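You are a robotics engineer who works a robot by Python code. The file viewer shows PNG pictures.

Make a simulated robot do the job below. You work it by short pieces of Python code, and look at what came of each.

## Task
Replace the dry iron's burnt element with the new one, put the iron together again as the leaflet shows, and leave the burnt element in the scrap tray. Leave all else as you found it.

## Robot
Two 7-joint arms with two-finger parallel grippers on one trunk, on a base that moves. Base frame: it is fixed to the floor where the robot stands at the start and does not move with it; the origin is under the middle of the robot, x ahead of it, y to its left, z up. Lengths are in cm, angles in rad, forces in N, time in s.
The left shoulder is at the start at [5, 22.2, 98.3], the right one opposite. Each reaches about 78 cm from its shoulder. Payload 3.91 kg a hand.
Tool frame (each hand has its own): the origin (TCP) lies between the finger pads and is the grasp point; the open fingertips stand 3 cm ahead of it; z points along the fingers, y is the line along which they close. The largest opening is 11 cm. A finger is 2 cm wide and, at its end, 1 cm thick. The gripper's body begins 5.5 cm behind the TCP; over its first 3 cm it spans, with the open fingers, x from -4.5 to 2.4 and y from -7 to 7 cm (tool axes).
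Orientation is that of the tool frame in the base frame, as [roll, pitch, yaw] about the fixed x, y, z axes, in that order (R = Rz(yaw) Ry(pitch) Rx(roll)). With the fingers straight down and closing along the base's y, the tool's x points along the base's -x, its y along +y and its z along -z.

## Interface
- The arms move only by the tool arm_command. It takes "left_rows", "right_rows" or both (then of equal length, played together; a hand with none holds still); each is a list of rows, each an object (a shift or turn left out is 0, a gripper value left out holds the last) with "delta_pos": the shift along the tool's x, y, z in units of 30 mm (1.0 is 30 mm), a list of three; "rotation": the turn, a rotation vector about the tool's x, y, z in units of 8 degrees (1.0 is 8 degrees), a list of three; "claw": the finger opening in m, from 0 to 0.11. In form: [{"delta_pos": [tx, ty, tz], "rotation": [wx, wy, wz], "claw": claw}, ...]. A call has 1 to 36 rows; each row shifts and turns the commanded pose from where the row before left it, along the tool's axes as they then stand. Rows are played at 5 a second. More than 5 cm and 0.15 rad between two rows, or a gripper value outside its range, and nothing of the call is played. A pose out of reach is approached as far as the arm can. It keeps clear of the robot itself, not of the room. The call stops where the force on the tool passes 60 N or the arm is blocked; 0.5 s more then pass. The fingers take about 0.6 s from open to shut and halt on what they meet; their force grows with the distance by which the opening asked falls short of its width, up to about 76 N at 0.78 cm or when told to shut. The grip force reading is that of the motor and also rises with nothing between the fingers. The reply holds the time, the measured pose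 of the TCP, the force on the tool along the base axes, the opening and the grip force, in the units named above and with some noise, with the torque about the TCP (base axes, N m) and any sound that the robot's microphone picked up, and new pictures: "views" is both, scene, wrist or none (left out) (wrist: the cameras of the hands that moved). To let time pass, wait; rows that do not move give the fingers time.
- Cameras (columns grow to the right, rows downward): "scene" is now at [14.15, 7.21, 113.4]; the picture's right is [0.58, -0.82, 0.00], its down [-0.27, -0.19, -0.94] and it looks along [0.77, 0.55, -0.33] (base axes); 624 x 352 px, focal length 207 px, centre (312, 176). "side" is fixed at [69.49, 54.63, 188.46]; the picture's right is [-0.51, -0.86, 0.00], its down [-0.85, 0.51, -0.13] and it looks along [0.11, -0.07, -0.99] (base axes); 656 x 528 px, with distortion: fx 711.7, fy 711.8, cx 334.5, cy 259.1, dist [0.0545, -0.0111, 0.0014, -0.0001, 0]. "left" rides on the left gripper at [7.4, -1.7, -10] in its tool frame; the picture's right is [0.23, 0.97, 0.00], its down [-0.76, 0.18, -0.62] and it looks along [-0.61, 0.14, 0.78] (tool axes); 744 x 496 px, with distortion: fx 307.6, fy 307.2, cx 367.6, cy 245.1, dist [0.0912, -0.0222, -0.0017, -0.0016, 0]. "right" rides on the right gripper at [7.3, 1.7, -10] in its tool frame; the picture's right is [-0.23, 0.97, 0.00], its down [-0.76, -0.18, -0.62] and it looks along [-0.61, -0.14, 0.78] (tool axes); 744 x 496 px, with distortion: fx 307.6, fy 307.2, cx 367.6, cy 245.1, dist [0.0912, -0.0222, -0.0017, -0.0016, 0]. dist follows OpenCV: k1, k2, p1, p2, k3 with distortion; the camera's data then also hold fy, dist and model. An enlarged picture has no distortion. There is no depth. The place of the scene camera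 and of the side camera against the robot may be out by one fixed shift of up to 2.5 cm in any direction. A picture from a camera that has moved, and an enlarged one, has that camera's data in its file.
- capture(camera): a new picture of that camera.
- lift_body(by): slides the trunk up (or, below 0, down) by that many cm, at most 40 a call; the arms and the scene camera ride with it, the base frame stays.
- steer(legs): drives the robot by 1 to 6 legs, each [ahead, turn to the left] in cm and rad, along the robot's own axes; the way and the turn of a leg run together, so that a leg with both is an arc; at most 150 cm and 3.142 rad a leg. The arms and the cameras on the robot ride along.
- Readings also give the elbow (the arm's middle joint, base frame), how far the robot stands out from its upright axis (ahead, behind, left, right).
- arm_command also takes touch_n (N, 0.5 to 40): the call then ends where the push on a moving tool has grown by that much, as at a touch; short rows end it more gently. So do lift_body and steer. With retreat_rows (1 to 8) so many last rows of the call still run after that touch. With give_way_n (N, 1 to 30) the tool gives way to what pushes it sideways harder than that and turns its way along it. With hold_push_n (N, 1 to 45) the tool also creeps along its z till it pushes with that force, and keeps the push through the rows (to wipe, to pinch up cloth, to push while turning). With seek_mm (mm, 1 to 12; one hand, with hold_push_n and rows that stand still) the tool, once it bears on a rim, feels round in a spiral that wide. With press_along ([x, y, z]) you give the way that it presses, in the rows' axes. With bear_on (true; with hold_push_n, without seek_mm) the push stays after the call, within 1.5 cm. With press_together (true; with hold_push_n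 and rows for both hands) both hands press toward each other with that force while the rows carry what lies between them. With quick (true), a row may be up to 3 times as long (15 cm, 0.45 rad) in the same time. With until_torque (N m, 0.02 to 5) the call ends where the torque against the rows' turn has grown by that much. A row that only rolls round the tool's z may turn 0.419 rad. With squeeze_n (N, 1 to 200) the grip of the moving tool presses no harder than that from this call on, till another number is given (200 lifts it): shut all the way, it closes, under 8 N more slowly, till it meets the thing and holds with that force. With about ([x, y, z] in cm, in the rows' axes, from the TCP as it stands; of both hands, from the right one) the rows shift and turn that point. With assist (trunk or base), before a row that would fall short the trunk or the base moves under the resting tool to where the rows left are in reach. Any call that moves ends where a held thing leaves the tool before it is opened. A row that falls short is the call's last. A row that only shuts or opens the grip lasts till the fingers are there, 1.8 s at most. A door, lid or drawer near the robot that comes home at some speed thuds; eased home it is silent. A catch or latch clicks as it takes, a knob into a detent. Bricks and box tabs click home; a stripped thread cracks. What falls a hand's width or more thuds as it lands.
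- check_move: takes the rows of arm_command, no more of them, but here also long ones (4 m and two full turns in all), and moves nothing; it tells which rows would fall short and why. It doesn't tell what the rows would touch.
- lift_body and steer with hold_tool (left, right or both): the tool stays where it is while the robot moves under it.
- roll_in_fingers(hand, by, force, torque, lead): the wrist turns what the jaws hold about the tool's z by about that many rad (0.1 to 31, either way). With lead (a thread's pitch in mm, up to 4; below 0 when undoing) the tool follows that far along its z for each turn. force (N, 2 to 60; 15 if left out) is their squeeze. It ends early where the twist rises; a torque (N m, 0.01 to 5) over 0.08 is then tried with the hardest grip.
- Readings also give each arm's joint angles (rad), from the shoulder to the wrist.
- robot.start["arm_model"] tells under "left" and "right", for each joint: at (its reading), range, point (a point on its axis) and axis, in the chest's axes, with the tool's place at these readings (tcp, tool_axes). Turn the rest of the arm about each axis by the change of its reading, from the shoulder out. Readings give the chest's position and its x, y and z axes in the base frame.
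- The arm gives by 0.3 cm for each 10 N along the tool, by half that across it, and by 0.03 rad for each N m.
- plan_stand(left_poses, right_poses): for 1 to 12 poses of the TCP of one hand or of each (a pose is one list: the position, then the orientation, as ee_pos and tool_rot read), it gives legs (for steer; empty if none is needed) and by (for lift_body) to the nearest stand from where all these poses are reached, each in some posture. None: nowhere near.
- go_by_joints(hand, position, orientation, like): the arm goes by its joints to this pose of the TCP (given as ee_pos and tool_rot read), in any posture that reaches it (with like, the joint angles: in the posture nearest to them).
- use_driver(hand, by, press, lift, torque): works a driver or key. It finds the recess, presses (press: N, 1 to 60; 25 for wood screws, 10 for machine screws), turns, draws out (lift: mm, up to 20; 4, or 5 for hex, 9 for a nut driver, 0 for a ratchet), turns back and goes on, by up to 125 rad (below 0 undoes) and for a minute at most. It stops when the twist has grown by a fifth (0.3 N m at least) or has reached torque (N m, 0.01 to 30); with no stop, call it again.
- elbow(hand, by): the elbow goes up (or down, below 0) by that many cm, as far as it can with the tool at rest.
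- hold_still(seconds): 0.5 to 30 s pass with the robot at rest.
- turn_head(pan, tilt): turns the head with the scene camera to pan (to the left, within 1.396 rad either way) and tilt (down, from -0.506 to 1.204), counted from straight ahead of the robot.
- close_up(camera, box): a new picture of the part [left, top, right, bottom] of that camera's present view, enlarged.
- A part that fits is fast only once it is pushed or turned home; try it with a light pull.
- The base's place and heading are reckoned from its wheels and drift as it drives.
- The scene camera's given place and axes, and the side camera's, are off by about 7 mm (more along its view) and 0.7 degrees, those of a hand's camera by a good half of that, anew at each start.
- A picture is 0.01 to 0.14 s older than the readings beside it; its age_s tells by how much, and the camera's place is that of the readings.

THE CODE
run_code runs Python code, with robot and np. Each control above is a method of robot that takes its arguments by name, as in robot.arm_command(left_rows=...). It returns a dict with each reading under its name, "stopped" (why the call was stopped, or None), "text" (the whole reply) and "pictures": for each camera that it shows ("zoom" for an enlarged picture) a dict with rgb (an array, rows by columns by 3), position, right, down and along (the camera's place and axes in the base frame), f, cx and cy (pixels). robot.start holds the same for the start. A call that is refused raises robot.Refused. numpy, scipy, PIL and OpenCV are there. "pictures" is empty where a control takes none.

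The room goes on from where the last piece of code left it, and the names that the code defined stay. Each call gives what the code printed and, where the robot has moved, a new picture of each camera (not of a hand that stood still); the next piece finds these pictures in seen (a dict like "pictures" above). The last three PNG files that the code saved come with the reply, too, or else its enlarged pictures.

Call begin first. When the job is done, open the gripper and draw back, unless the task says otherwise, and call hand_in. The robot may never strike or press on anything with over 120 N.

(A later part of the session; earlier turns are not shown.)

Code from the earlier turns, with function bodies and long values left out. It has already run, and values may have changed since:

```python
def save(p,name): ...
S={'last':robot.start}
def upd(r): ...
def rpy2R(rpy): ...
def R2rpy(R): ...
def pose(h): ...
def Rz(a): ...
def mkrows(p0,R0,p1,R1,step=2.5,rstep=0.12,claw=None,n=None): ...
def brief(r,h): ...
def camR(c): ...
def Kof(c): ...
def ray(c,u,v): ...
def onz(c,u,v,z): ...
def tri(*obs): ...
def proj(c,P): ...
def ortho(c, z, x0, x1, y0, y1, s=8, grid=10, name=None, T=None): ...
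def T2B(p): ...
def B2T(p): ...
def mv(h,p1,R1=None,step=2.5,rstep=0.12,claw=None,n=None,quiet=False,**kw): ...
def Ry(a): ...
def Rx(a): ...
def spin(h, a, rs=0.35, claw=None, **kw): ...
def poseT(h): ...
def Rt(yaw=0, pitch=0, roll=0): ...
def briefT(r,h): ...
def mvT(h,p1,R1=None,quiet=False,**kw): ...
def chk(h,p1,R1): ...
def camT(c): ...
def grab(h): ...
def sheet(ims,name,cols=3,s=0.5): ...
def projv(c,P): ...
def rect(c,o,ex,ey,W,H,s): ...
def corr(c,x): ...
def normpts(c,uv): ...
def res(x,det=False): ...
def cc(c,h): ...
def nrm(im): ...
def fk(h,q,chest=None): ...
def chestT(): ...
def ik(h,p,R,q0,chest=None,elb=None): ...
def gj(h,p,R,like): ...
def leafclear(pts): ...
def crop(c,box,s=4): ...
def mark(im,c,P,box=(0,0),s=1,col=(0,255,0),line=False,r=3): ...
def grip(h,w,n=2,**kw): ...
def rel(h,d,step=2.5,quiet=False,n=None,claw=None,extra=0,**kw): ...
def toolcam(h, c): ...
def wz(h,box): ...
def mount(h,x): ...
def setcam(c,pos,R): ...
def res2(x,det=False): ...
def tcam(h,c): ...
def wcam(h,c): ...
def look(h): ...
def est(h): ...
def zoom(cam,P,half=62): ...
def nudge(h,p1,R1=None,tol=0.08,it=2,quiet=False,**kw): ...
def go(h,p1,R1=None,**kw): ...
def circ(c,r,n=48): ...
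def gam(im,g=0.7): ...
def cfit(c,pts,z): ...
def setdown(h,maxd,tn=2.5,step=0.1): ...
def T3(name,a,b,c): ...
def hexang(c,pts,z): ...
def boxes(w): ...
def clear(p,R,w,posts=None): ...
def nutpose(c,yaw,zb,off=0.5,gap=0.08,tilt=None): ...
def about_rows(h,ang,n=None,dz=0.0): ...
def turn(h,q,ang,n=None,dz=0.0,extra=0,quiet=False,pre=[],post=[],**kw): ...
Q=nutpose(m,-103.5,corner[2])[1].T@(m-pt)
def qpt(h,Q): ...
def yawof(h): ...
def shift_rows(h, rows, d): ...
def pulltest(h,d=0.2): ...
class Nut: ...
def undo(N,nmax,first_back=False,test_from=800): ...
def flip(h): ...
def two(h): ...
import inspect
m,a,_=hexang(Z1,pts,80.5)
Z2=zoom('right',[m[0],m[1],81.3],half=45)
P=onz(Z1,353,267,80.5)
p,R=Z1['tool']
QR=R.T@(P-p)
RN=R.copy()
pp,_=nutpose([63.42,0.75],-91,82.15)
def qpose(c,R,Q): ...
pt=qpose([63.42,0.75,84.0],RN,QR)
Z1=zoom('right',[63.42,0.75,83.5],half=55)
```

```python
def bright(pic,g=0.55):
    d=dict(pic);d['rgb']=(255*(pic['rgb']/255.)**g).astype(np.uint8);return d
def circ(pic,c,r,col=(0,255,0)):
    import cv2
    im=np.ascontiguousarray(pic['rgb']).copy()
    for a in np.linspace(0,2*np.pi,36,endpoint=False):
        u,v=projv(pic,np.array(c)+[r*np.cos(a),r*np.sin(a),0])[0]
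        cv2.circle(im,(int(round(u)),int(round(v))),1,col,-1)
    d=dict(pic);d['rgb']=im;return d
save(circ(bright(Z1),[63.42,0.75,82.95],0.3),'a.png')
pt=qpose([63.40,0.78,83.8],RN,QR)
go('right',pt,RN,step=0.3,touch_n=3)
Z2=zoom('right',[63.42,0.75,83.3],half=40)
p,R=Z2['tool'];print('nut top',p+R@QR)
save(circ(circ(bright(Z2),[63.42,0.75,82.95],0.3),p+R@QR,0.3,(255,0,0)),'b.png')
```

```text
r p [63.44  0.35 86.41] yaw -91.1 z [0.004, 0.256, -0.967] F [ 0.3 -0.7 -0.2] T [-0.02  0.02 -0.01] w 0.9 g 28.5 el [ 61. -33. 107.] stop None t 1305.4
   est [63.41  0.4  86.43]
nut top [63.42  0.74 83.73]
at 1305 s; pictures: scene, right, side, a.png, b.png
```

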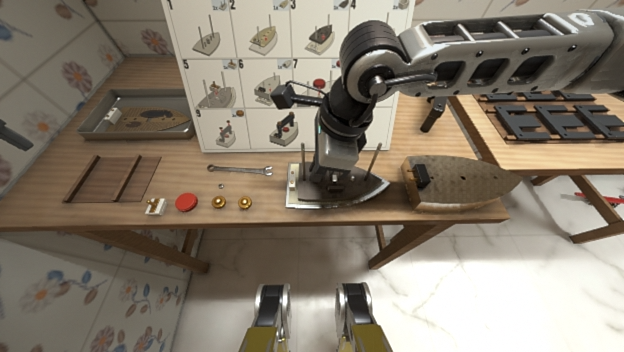

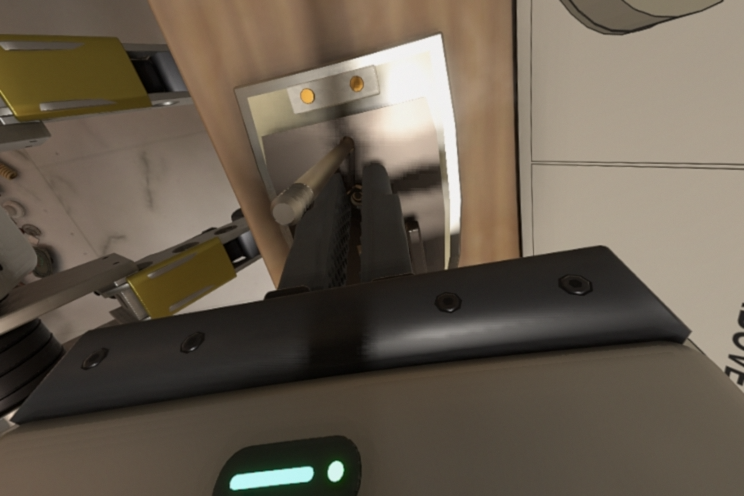

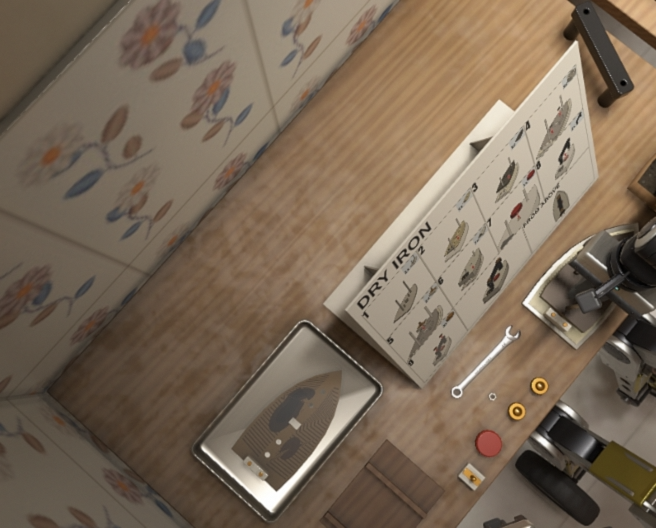

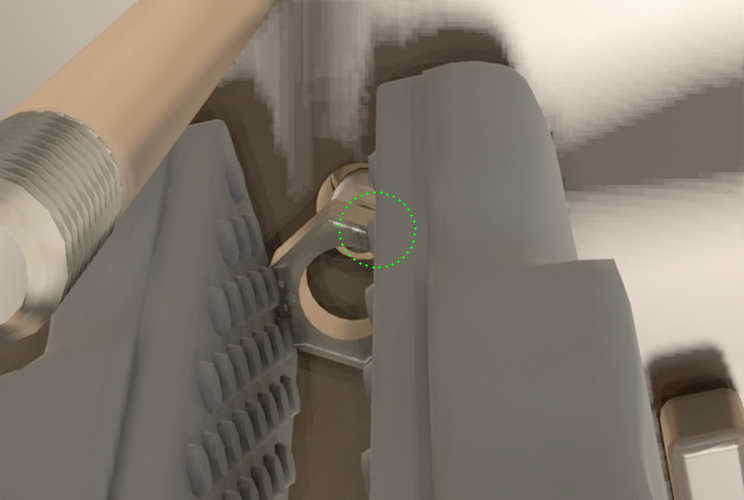

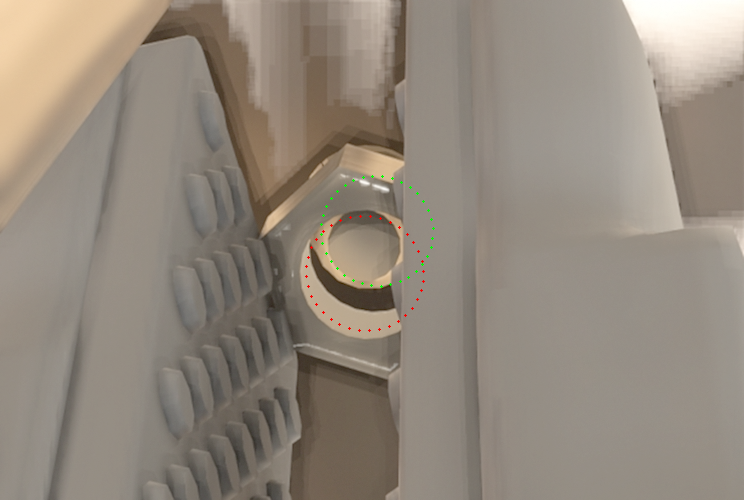

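```python
Ps=onz(Z2,366,244,83.05);Pn=onz(Z2,362,275,83.73);print(Ps,Pn)
d=Ps-Pn;d[2]=0
rel('right',d+[0,0,-0.05],n=1,extra=1)
t=setdown('right',0.7,3,0.07)
Z2=zoom('right',[63.42,0.75,83.3],half=40)
p,R=Z2['tool'];print('nut top',p+R@QR)
save(circ(circ(bright(Z2),[Ps[0],Ps[1],83.05],0.2),p+R@QR,0.3,(255,0,0)),'b.png')
```

```text
[63.36  0.72 83.05] [63.4   0.74 83.73]
r p [63.43  0.34 86.41] yaw -91.1 z [0.004, 0.256, -0.967] F [ 0.3  0.2 -0.4] T [ 0.01 -0.01  0.02] w 0.9 g 28.1 el [ 61. -33. 107.] stop None t 1305.9
r p [63.49  0.34 85.78] yaw -91.1 z [0.004, 0.256, -0.967] F [-0.9  0.   0.3] T [0. 0. 0.] w 0.9 g 28.7 el [ 61. -33. 106.] stop None t 1308.6
   NO touch 
nut top [63.43  0.69 83.11]
at 1309 s; pictures: scene, right, side, b.png
```

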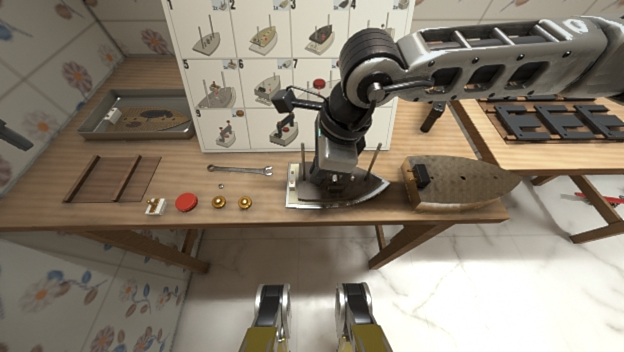

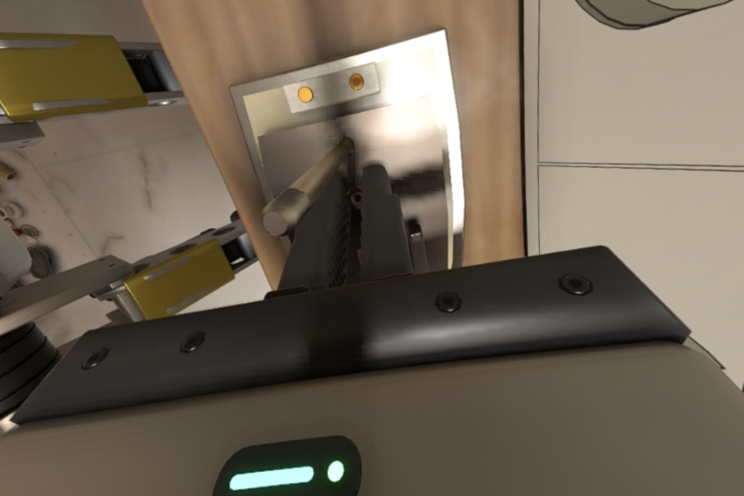

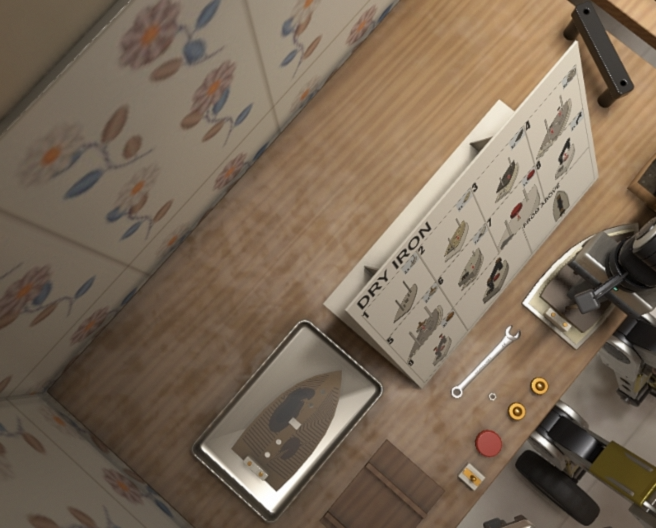

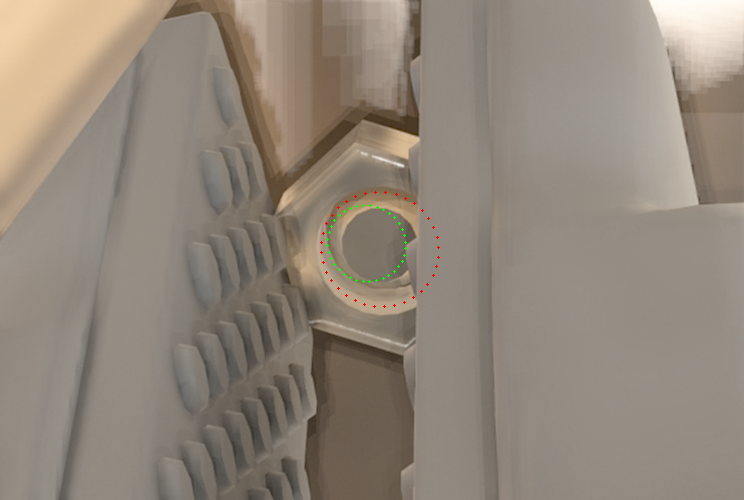

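```python
t=setdown('right',0.35,3,0.05)
Z2=zoom('right',[63.42,0.75,83.3],half=40)
p,R=Z2['tool'];print('nut top',p+R@QR, qpt('right',QR))
save(bright(Z2),'b.png')
```

```text
r p [63.49  0.35 85.72] yaw -91.0 z [0.0, 0.251, -0.968] F [-1.6 -2.6  1. ] T [-0.11  0.08  0.  ] w 0.9 g 28.0 el [ 61. -33. 106.] stop None t 1310.1
   touched stopped in row 2 (right hand): the force on the tool changed
nut top [63.41  0.7  83.02] [63.49  0.68 83.02]
at 1310 s; pictures: scene, side, b.png
```

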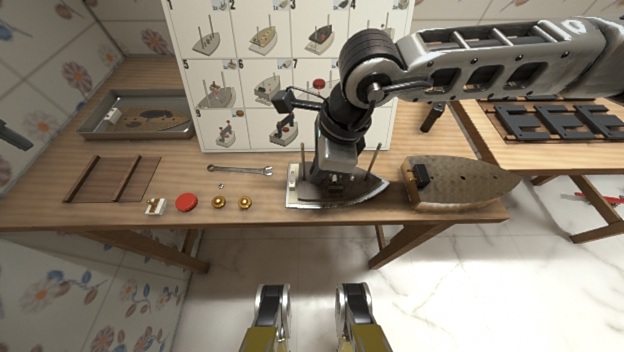

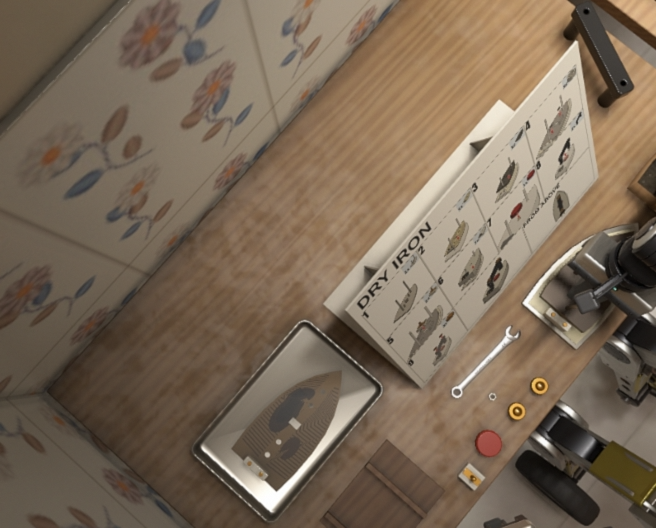

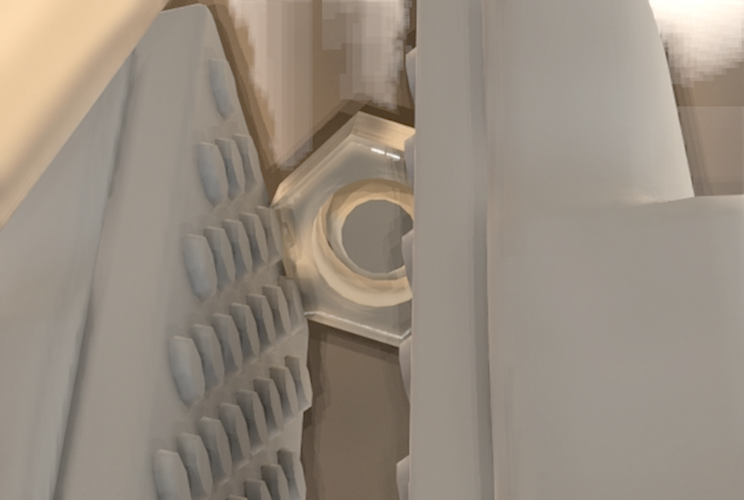

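```python
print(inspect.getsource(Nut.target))
NR2=Nut('right',QR,[63.45,0.68,83.02],-91)
r=NR2.stroke(-1,30,until_torque=0.15)
print(pulltest('right',0.2))
r=rel('right',[0,0,-0.2],n=1,extra=2)
Z2=zoom('right',[63.42,0.75,83.3],half=40)
p,R=Z2['tool'];print('nut top',p+R@QR, qpt('right',QR))
save(bright(Z2),'b.png')
```

```text
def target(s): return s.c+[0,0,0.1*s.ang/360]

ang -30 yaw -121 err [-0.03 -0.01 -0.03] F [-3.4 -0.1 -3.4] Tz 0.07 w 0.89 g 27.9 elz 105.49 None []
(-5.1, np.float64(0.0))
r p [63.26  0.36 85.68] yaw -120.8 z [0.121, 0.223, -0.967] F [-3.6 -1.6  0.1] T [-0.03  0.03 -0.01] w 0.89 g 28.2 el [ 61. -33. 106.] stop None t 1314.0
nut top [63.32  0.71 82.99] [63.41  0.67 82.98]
at 1314 s; pictures: scene, right, side, b.png
```

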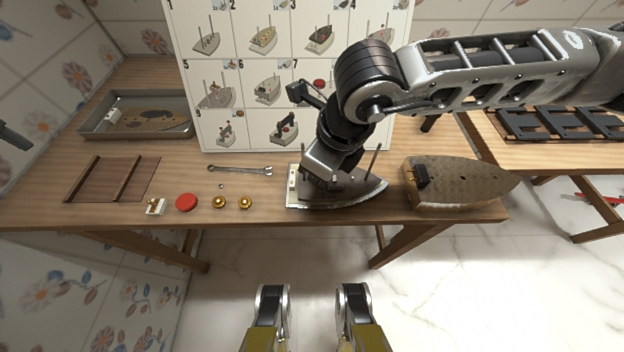

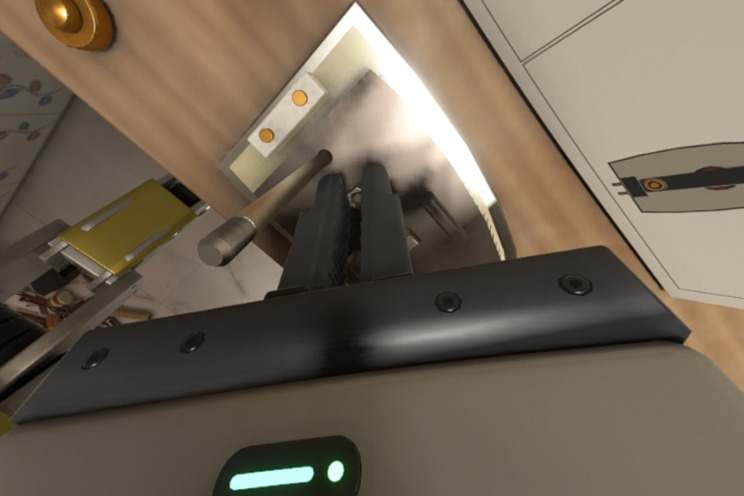

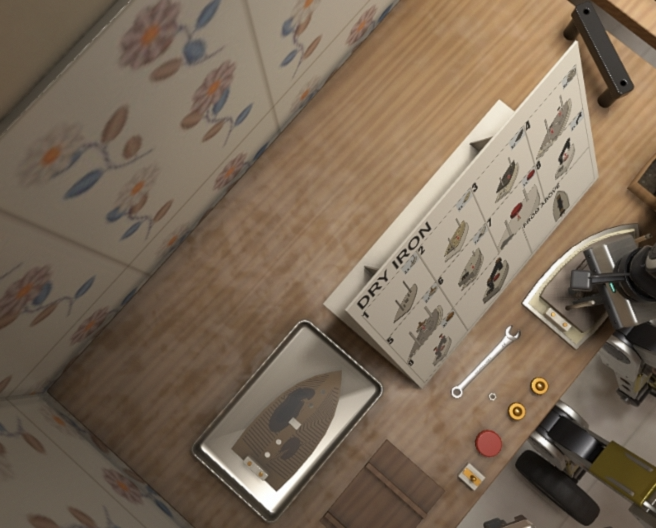

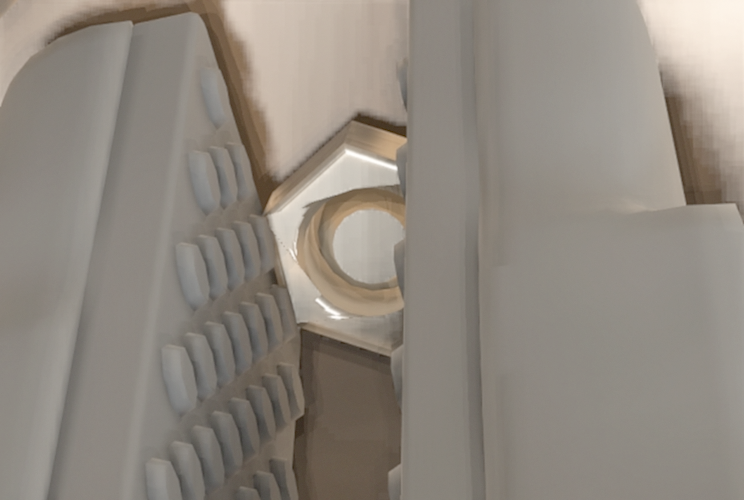

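```python
class Nut2(Nut):
    zmin=82.72
    def target(s):
        t=s.c+[0,0,0.1*s.ang/360];t[2]=max(t[2],s.zmin);return t
NR2=Nut2('right',QR,[63.39,0.72,83.03],-91);NR2.ang=-30
for i in range(8):
    NR2.back(-1)
    r=NR2.stroke(-1,60,until_torque=0.12)
    if r['stopped']: break
print(poseT('right')[1][:,2])
Z2=zoom('right',[63.42,0.75,83.0],half=40)
save(bright(Z2),'b.png')
```

```text
ang -90 yaw -121 err [0.08 0.07 0.07] F [0.2 2.7 2.2] Tz 0.0 w 0.91 g 34.4 elz 106.29 None []
ang -150 yaw -121 err [ 0.01  0.   -0.  ] F [-1.6 -1.8  0.2] Tz 0.02 w 0.9 g 38.5 elz 106.35 None []
ang -211 yaw -121 err [0.07 0.13 0.08] F [2.1 0.5 0.3] Tz -0.04 w 0.9 g 37.2 elz 106.71 None []
ang -271 yaw -121 err [ 0.06  0.01 -0.04] F [1.  3.9 0. ] Tz 0.0 w 0.92 g 36.3 elz 107.1 None []
ang -331 yaw -121 err [0.01 0.   0.06] F [ 1.   0.4 -0.1] Tz -0.01 w 0.93 g 37.1 elz 106.8 None []
ang -392 yaw -121 err [ 0.12 -0.04  0.18] F [1.6 3.2 0.3] Tz -0.01 w 0.91 g 37.5 elz 106.96 None []
ang -452 yaw -121 err [-0.06  0.01  0.08] F [ 2.2 -1.5  0.4] Tz -0.02 w 0.92 g 36.2 elz 107.58 None []
ang -512 yaw -121 err [-0.01  0.02  0.03] F [0.3 2.2 0.2] Tz 0.02 w 0.9 g 37.0 elz 107.68 None []
[ 0.14  0.25 -0.96]
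at 1357 s; pictures: scene, side, b.png
```

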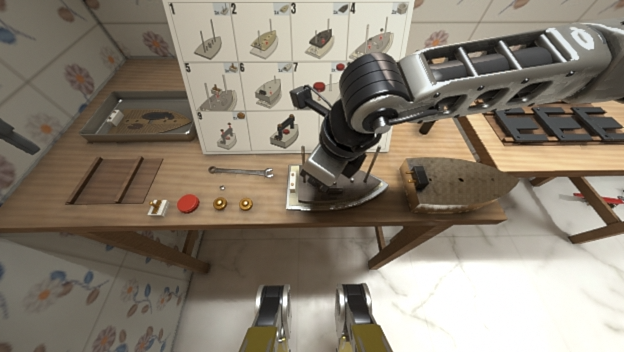

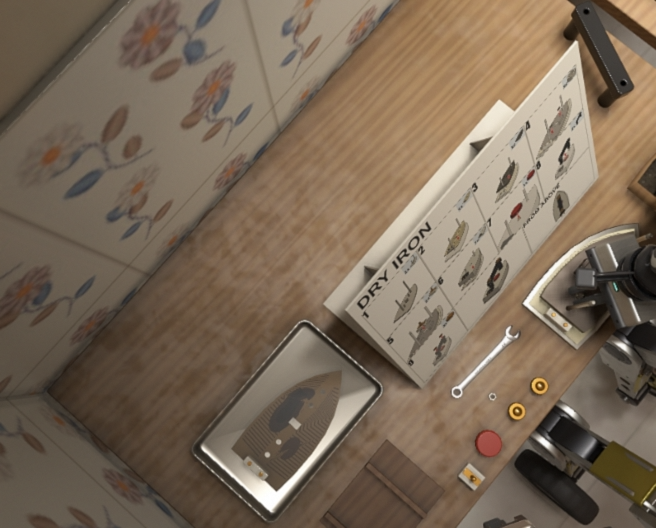

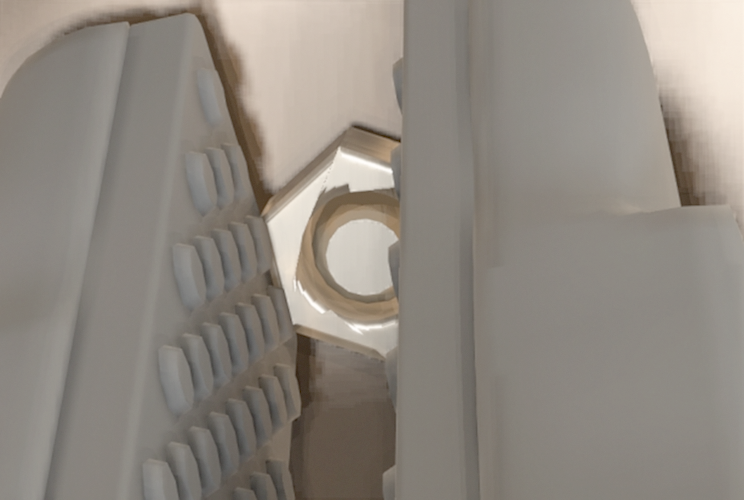

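```python
def square(N,sg=-1,tilt=15):
    R=Rt(N.yaw0-30*sg,-tilt)
    nudge(N.h,qpose(N.target(),R,N.Q),R,it=1,quiet=True)
for i in range(9):
    NR2.back(-1)
    if i%3==0: square(NR2)
    r=NR2.stroke(-1,60,until_torque=0.12)
    if r['stopped'] or abs(r['right_torque'][2])>0.1: break
print(poseT('right')[1][:,2])
Z2=zoom('right',[63.42,0.75,83.0],half=40)
save(bright(Z2),'b.png')
```

```text
ang -572 yaw -121 err [-0.08 -0.08  0.01] F [-1.9  2.2  0.2] Tz 0.03 w 0.89 g 38.2 elz 107.79 None []
ang -632 yaw -121 err [-0.02 -0.09 -0.15] F [-2.1 -1.2  0.4] Tz -0.03 w 0.9 g 36.7 elz 107.88 None []
ang -693 yaw -121 err [-0.08 -0.    0.14] F [-0.2 -1.   0.3] Tz 0.02 w 0.93 g 36.4 elz 108.32 None []
ang -753 yaw -121 err [-0.07 -0.17  0.03] F [-1.3 -2.1 -0.9] Tz -0.04 w 0.89 g 36.6 elz 108.65 None []
ang -813 yaw -121 err [-0.1  -0.   -0.03] F [-2.4 -2.6  0.4] Tz -0.02 w 0.89 g 34.3 elz 108.79 None []
ang -873 yaw -121 err [ 0.13  0.02 -0.05] F [-3.2 -1.1  0.3] Tz 0.03 w 0.92 g 36.3 elz 109.15 None []
ang -933 yaw -121 err [ 0.01  0.   -0.01] F [ 3.4  2.2 -0.6] Tz -0.01 w 0.91 g 36.4 elz 109.35 None []
ang -993 yaw -121 err [-0.05  0.06 -0.08] F [-0.7 -0.2  0. ] Tz -0.04 w 0.89 g 37.4 elz 109.97 None []
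ang -1054 yaw -121 err [-0.07  0.16  0.16] F [ 0.1  1.6 -0.1] Tz 0.0 w 0.9 g 36.7 elz 110.22 None []
[ 0.13  0.23 -0.96]
at 1410 s; pictures: scene, side, b.png
```

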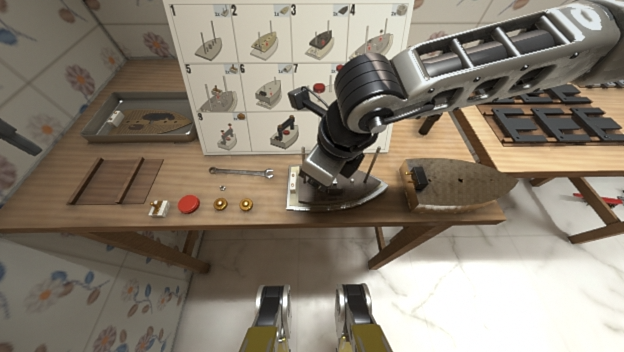

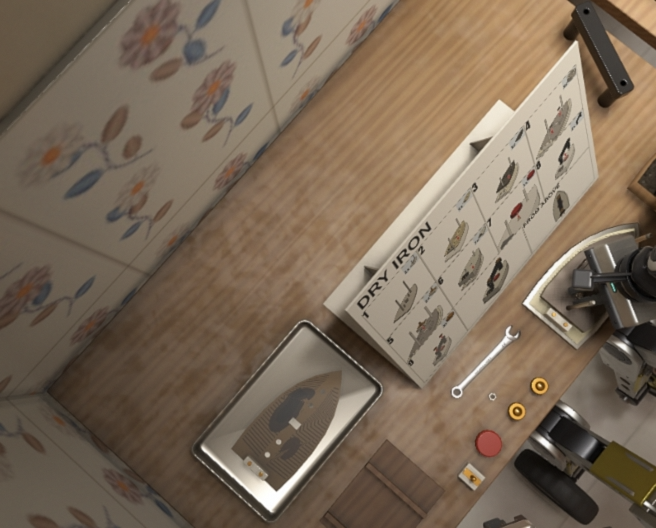

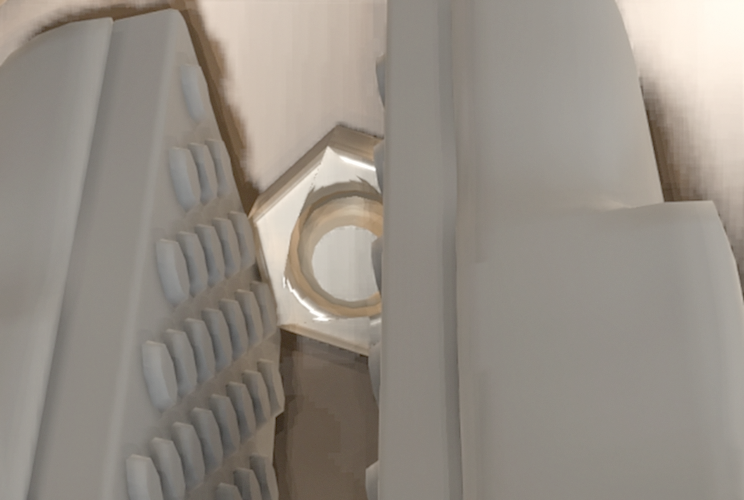

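```python
for i in range(9):
    NR2.back(-1)
    if i%3==0: square(NR2)
    r=NR2.stroke(-1,60,until_torque=0.12)
    if r['stopped'] or abs(r['right_torque'][2])>0.1: break
print(poseT('right')[1][:,2])
r=upd(robot.hold_still(seconds=1));briefT(r,'right')
Z2=zoom('right',[63.42,0.75,83.0],half=40)
save(bright(Z2),'b.png')
```

```text
ang -1113 yaw -120 err [ 0.02 -0.02 -0.13] F [ 1.8 -0.6 -2.3] Tz 0.0 w 0.87 g 36.5 elz 110.54 None []
ang -1174 yaw -121 err [ 0.05 -0.04  0.11] F [3.6 1.3 2.8] Tz -0.02 w 0.91 g 36.4 elz 110.16 None []
ang -1234 yaw -121 err [0.04 0.02 0.04] F [ 2.8 -0.3  0.8] Tz -0.02 w 0.88 g 37.5 elz 110.51 None []
ang -1294 yaw -121 err [-0.04 -0.11  0.05] F [-2.4 -1.2  0.5] Tz 0.04 w 0.91 g 36.2 elz 110.79 None []
ang -1354 yaw -121 err [ 0.04 -0.07  0.07] F [ 1.  -0.5  0.6] Tz -0.02 w 0.91 g 36.9 elz 110.47 None []
ang -1414 yaw -121 err [-0.02 -0.04 -0.01] F [ 0.5 -0.3 -0.1] Tz 0.01 w 0.91 g 39.2 elz 109.42 None []
ang -1459 yaw -106 err [ 0.03 -0.09 -0.02] F [ 0.4 -0.  -0.1] Tz -0.05 w 0.91 g 38.5 elz 109.3 stopped in row 8 (right hand): the torque grew by the amount asked; the commanded pose is now the measured one []
[ 0.07  0.24 -0.97]
r p [63.32  0.31 85.4 ] yaw -106.2 z [0.072, 0.243, -0.967] F [ 0.3 -0.8  0.6] T [-0.04  0.04  0.  ] w 0.91 g 38.2 el [ 61. -32. 109.] stop None t 1453.2
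at 1453 s; pictures: scene, right, side, b.png
```

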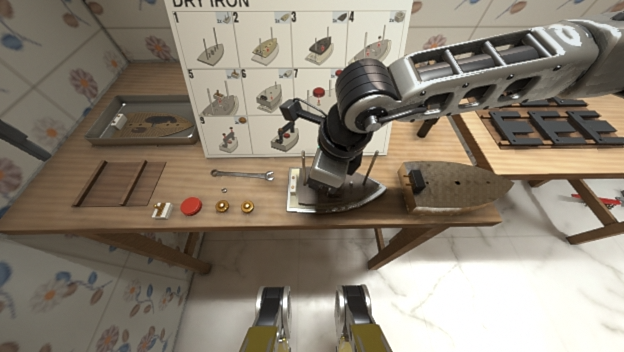

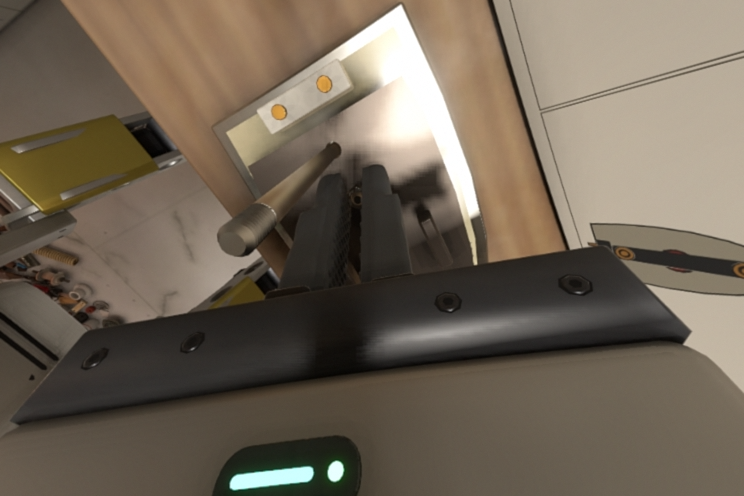

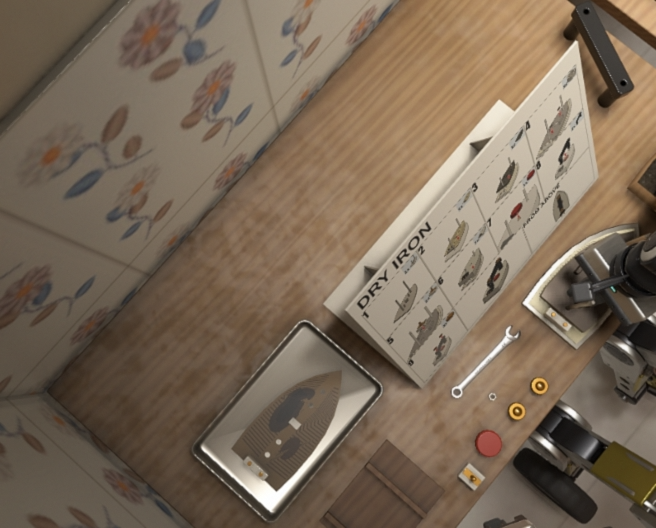

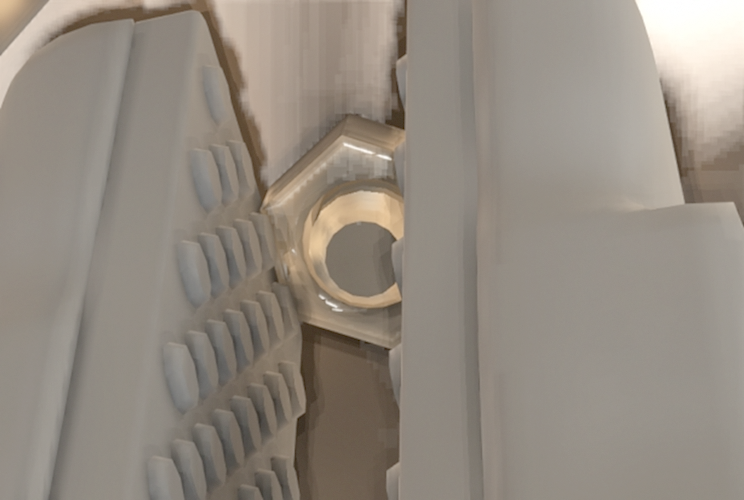

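```python
def tq(h,Q,n=3):
    T=[];F=[]
    for i in range(n):
        r=upd(robot.hold_still(seconds=0.5));p,R=poseT(h)
        f=B2T(r[h+'_force']);t=B2T(r[h+'_torque'])
        T.append((t-np.cross(R@Q,f))[2]);F.append(f)
    return np.mean(T),np.mean(F,0)
print(tq('right',QR))
for i in range(5):
    r=turn('right',QR,-3,n=1,extra=1,quiet=True)
    t,f=tq('right',QR,2);print('yaw %.1f'%yawof('right'),'T %.3f'%t,f,r['right_width'],[l for l in r['text'].split('\n') if 'heard' in l])
    if t>0.14: break
Z2=zoom('right',[63.42,0.75,83.0],half=40)
save(bright(Z2),'b.png')
```

```text
(np.float64(0.05697334727352036), array([ 0.14, -0.43, -0.07]))
yaw -108.9 T -0.647 [-2.26 -0.14  0.15] 0.91 []
yaw -112.1 T -0.059 [-0.13  0.57  0.55] 0.91 []
yaw -115.0 T -0.439 [-2.4 -1.2  0.4] 0.91 []
yaw -117.9 T -0.322 [-2.21 -1.42  0.1 ] 0.91 []
yaw -121.1 T 0.210 [ 0.16 -0.32 -0.15] 0.91 []
at 1462 s; pictures: scene, right, side, b.png
```

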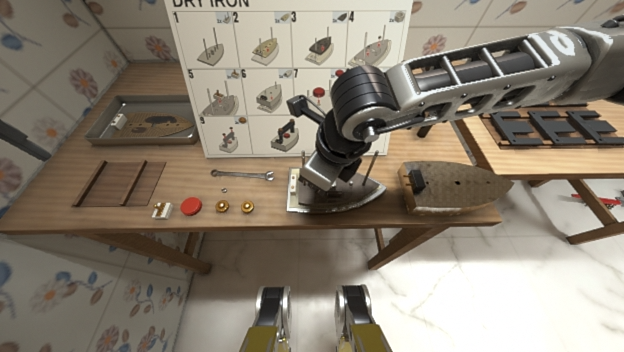

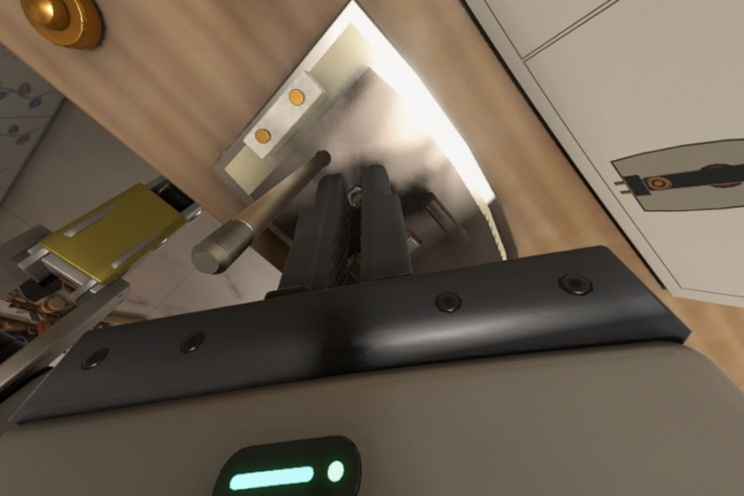

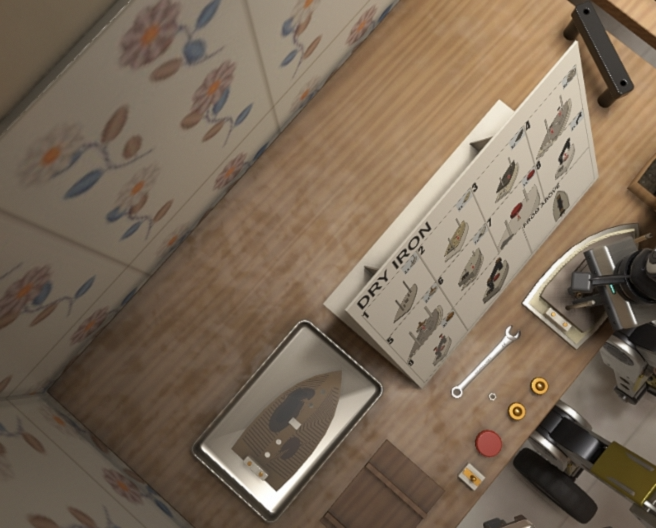

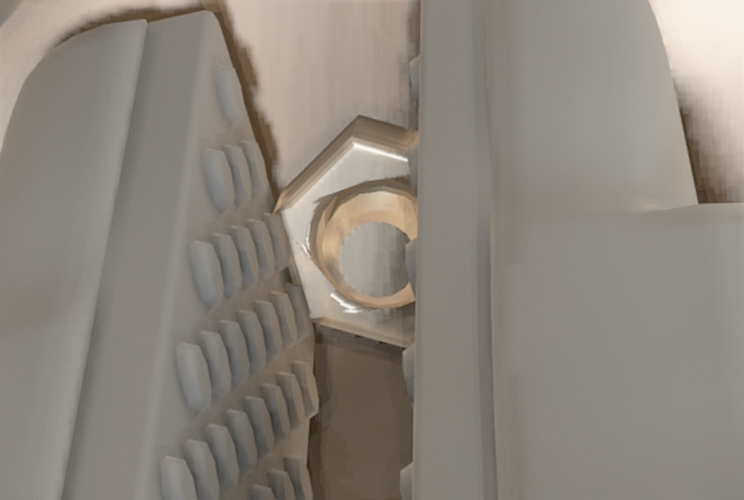

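```python
def tq(h,Q,n=3):
    T=[];F=[]
    for i in range(n):
        r=upd(robot.hold_still(seconds=0.5));p,R=poseT(h)
        f=B2T(r[h+'_force']);t=B2T(r[h+'_torque'])
        T.append((t-np.cross(R@Q/100,f))[2]);F.append(f)
    return np.mean(T),np.mean(F,0)
print(tq('right',QR,6))
print(S['last']['text'])
```

```text
(np.float64(0.0664503842258297), array([ 0.43, -0.13,  0.25]))
clock: 1465.4
left_ee_pos: [41.32, 50.51, 102.12]
left_tool_rot: [-3.141, 0.003, -1.774]
left_force: [0.8, -0.8, -0.1]
left_mean force: [0.13, -0.07, -0.26]
left_torque: [0.01, -0.02, 0.04]
left_width: 5.38
left_grip_force: 0.1
left_joint angles: [2.128, 1.632, -1.731, 2.393, -1.299, 1.857, -1.288]
left_elbow: [15.97, 61.3, 112.41]
right_ee_pos: [59.77, 20.43, 85.4]
right_tool_rot: [3.134, -0.257, 1.352]
right_force: [0.7, 0.2, 0.7]
right_mean force: [0.86, 0.12, 0.31]
right_torque: [-0.02, -0.06, 0.05]
right_width: 0.91
right_grip_force: 38.7
right_joint angles: [1.443, 0.452, -1.766, 2.094, -1.967, 1.213, 0.682]
right_elbow: [68.33, -11.02, 108.77]
trunk travel left (down, up): [-36.8, 11.5]
robot x, y, heading: [27.18, 10.43, 0.314]
stands out: [40.0, 29.3, 58.3, 39.5]
chest position: [27.18, 10.48, 112.62]
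chest axes: [[0.9498, 0.313, 0.0], [-0.313, 0.9498, 0.0], [0.0, 0.0, 1.0]]
head pan, tilt: [0.0, 1.0]
at 1465 s; pictures: scene, side
```

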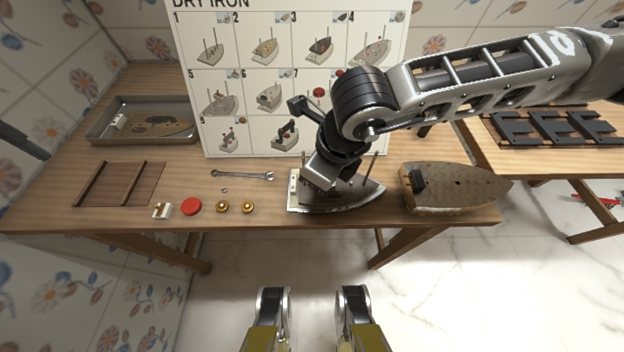

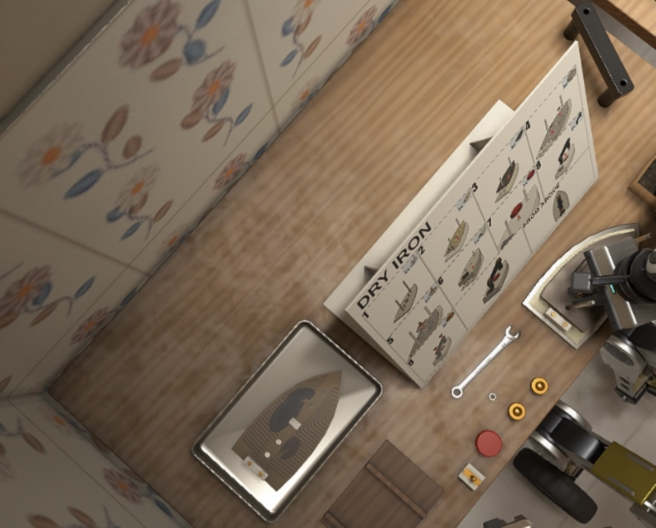

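```python
NR2.ang=-1474
NR2.back(-1);square(NR2)
grip('right',0.0,2)
print(tq('right',QR,4))
for i in range(11):
    r=turn('right',QR,-5,n=1,extra=1,quiet=True)
    t,f=tq('right',QR,4);print('yaw %.1f'%yawof('right'),'T %.3f'%t,f,r['right_width'],[l for l in r['text'].split('\n') if 'heard' in l])
    if t>0.135: break
Z2=zoom('right',[63.42,0.75,83.0],half=40)
save(bright(Z2),'b.png')
```

```text
r p [63.57  0.47 85.46] yaw -60.8 z [-0.129, 0.227, -0.965] F [-1.8 -2.6 -0.6] T [-0.05 -0.03  0.07] w 0.93 g 37.1 el [ 62. -32. 110.] stop None t 1469.6
(np.float64(0.04012928485946936), array([-0.93, -2.56,  0.23]))
yaw -66.1 T 0.110 [-2.87 -0.39  0.53] 0.93 []
yaw -70.8 T 0.070 [-2.86  0.03  2.1 ] 0.93 []
yaw -75.7 T 0.139 [0.46 0.11 2.92] 0.93 []
at 1479 s; pictures: scene, right, side, b.png
```

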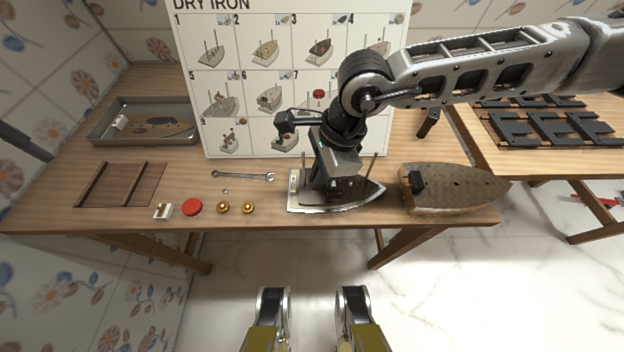

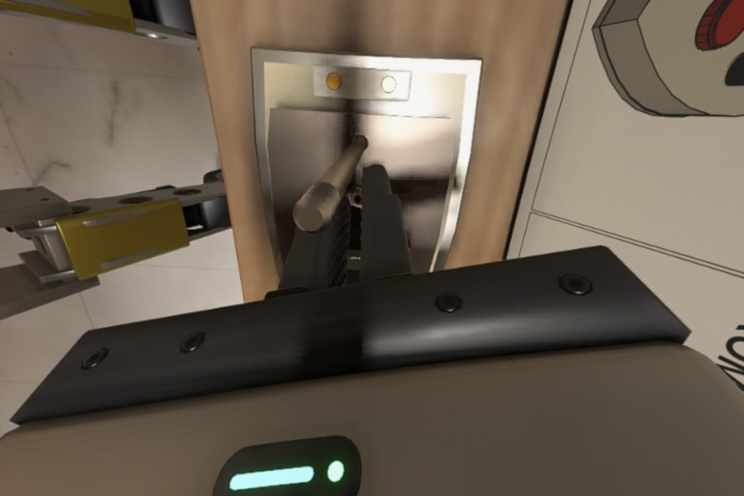

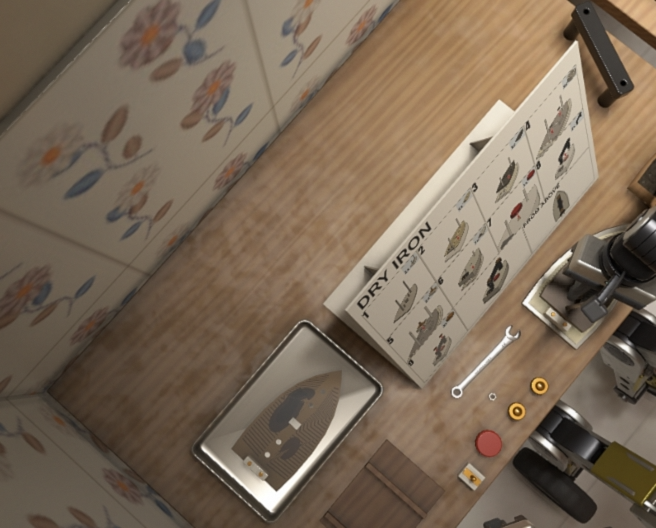

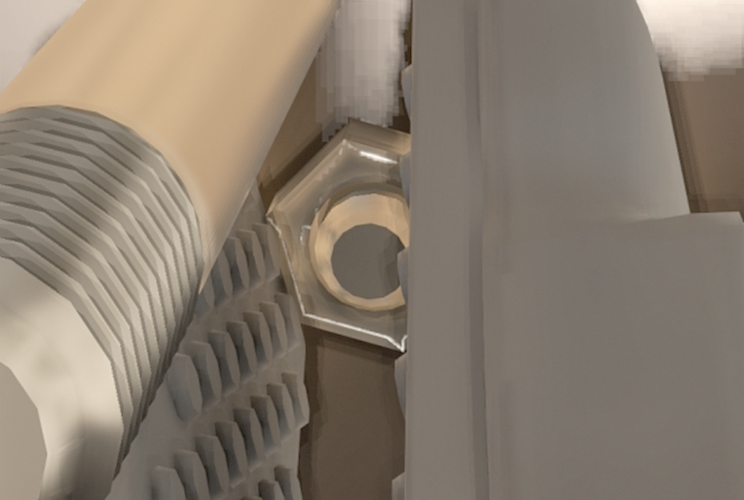

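```python
print(tq('right',QR,6))
for i in range(2):
    r=turn('right',QR,-4,n=1,extra=1,quiet=True)
    t,f=tq('right',QR,6);print('yaw %.1f'%yawof('right'),'T %.3f'%t,f,r['right_width'],[l for l in r['text'].split('\n') if 'heard' in l])
    if t>0.16: break
Z2=zoom('right',[63.42,0.75,83.0],half=40)
save(bright(Z2),'b.png')
```

```text
(np.float64(0.10739774729333162), array([0.51, 0.69, 2.75]))
yaw -79.7 T 0.148 [0.15 0.56 2.98] 0.94 []
yaw -83.7 T 0.157 [0.97 0.22 0.02] 0.94 []
at 1490 s; pictures: scene, right, side, b.png
```

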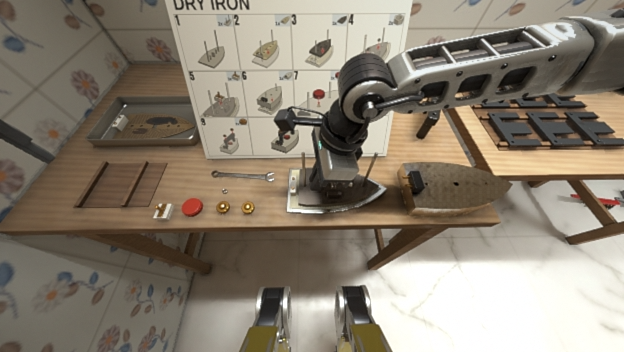

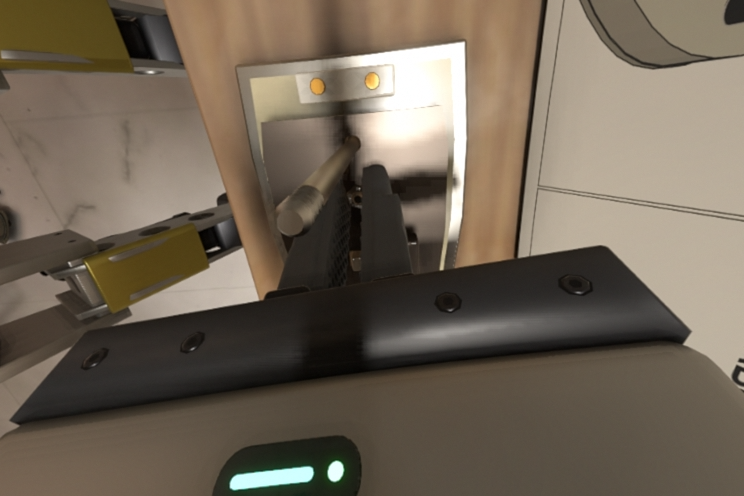

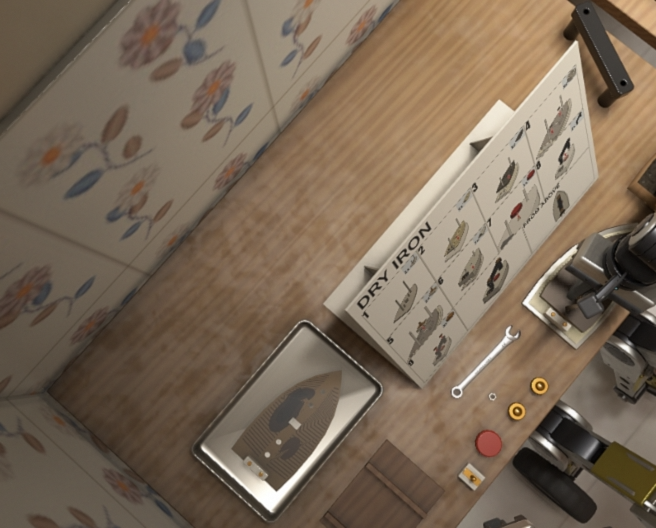

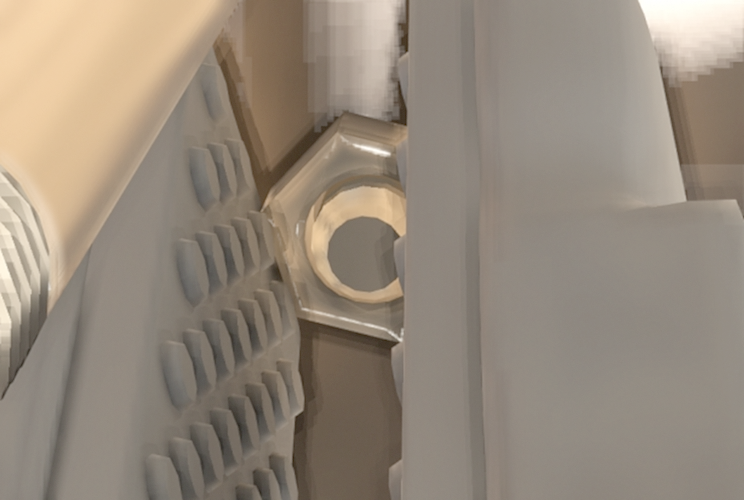

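```python
grip('right',0.017,2)
turn('right',QR,-7,n=2,extra=1)
rel('right',[0,0,3],step=1,touch_n=5)
Z2=zoom('right',[63.42,0.75,82.7],half=45);save(bright(Z2),'b.png')
rel('right',[0,0,11],step=2)
mvT('right',[58,-22,104],Rt(-60),step=2.5)
c=robot.capture(camera='scene')['pictures']['scene'];save(c,'c.png')
z=robot.close_up(camera='scene',box=[300,0,440,79])['pictures']['zoom'];save(z,'a.png')
```

```text
r p [63.42  0.38 85.41] yaw -84.2 z [-0.031, 0.258, -0.966] F [ 0.8 -0.7  0.7] T [-0.03 -0.02  0.  ] w 1.7 g 0.0 el [ 61. -33. 110.] stop None t 1490.6
r p [63.38  0.38 85.4 ] yaw -91.0 z [0.005, 0.262, -0.965] F [-0.1 -0.6  0.6] T [ 0.01 -0.    0.  ] w 1.7 g 0.0 el [ 61. -33. 110.] stop None t 1491.5
r p [63.34  0.31 88.46] yaw -91.0 z [0.005, 0.264, -0.965] F [-0.4 -0.2 -0.1] T [ 0.02 -0.01 -0.03] w 1.7 g 0.0 el [ 61. -33. 112.] stop None t 1493.1
r p [63.41  0.2  99.49] yaw -91.0 z [0.003, 0.264, -0.965] F [-0.  -0.3 -0.6] T [ 0.02  0.   -0.04] w 1.7 g 0.0 el [ 61. -33. 116.] stop None t 1494.7
r p [ 58.03 -21.93 104.14] yaw -60.2 z [-0.0, -0.003, -1.0] F [0.4 1.1 0. ] T [-0.01 -0.02  0.01] w 1.7 g 0.0 el [ 47. -47. 115.] stop None t 1497.3
at 1497 s; pictures: scene, right, side, b.png, c.png, a.png
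```

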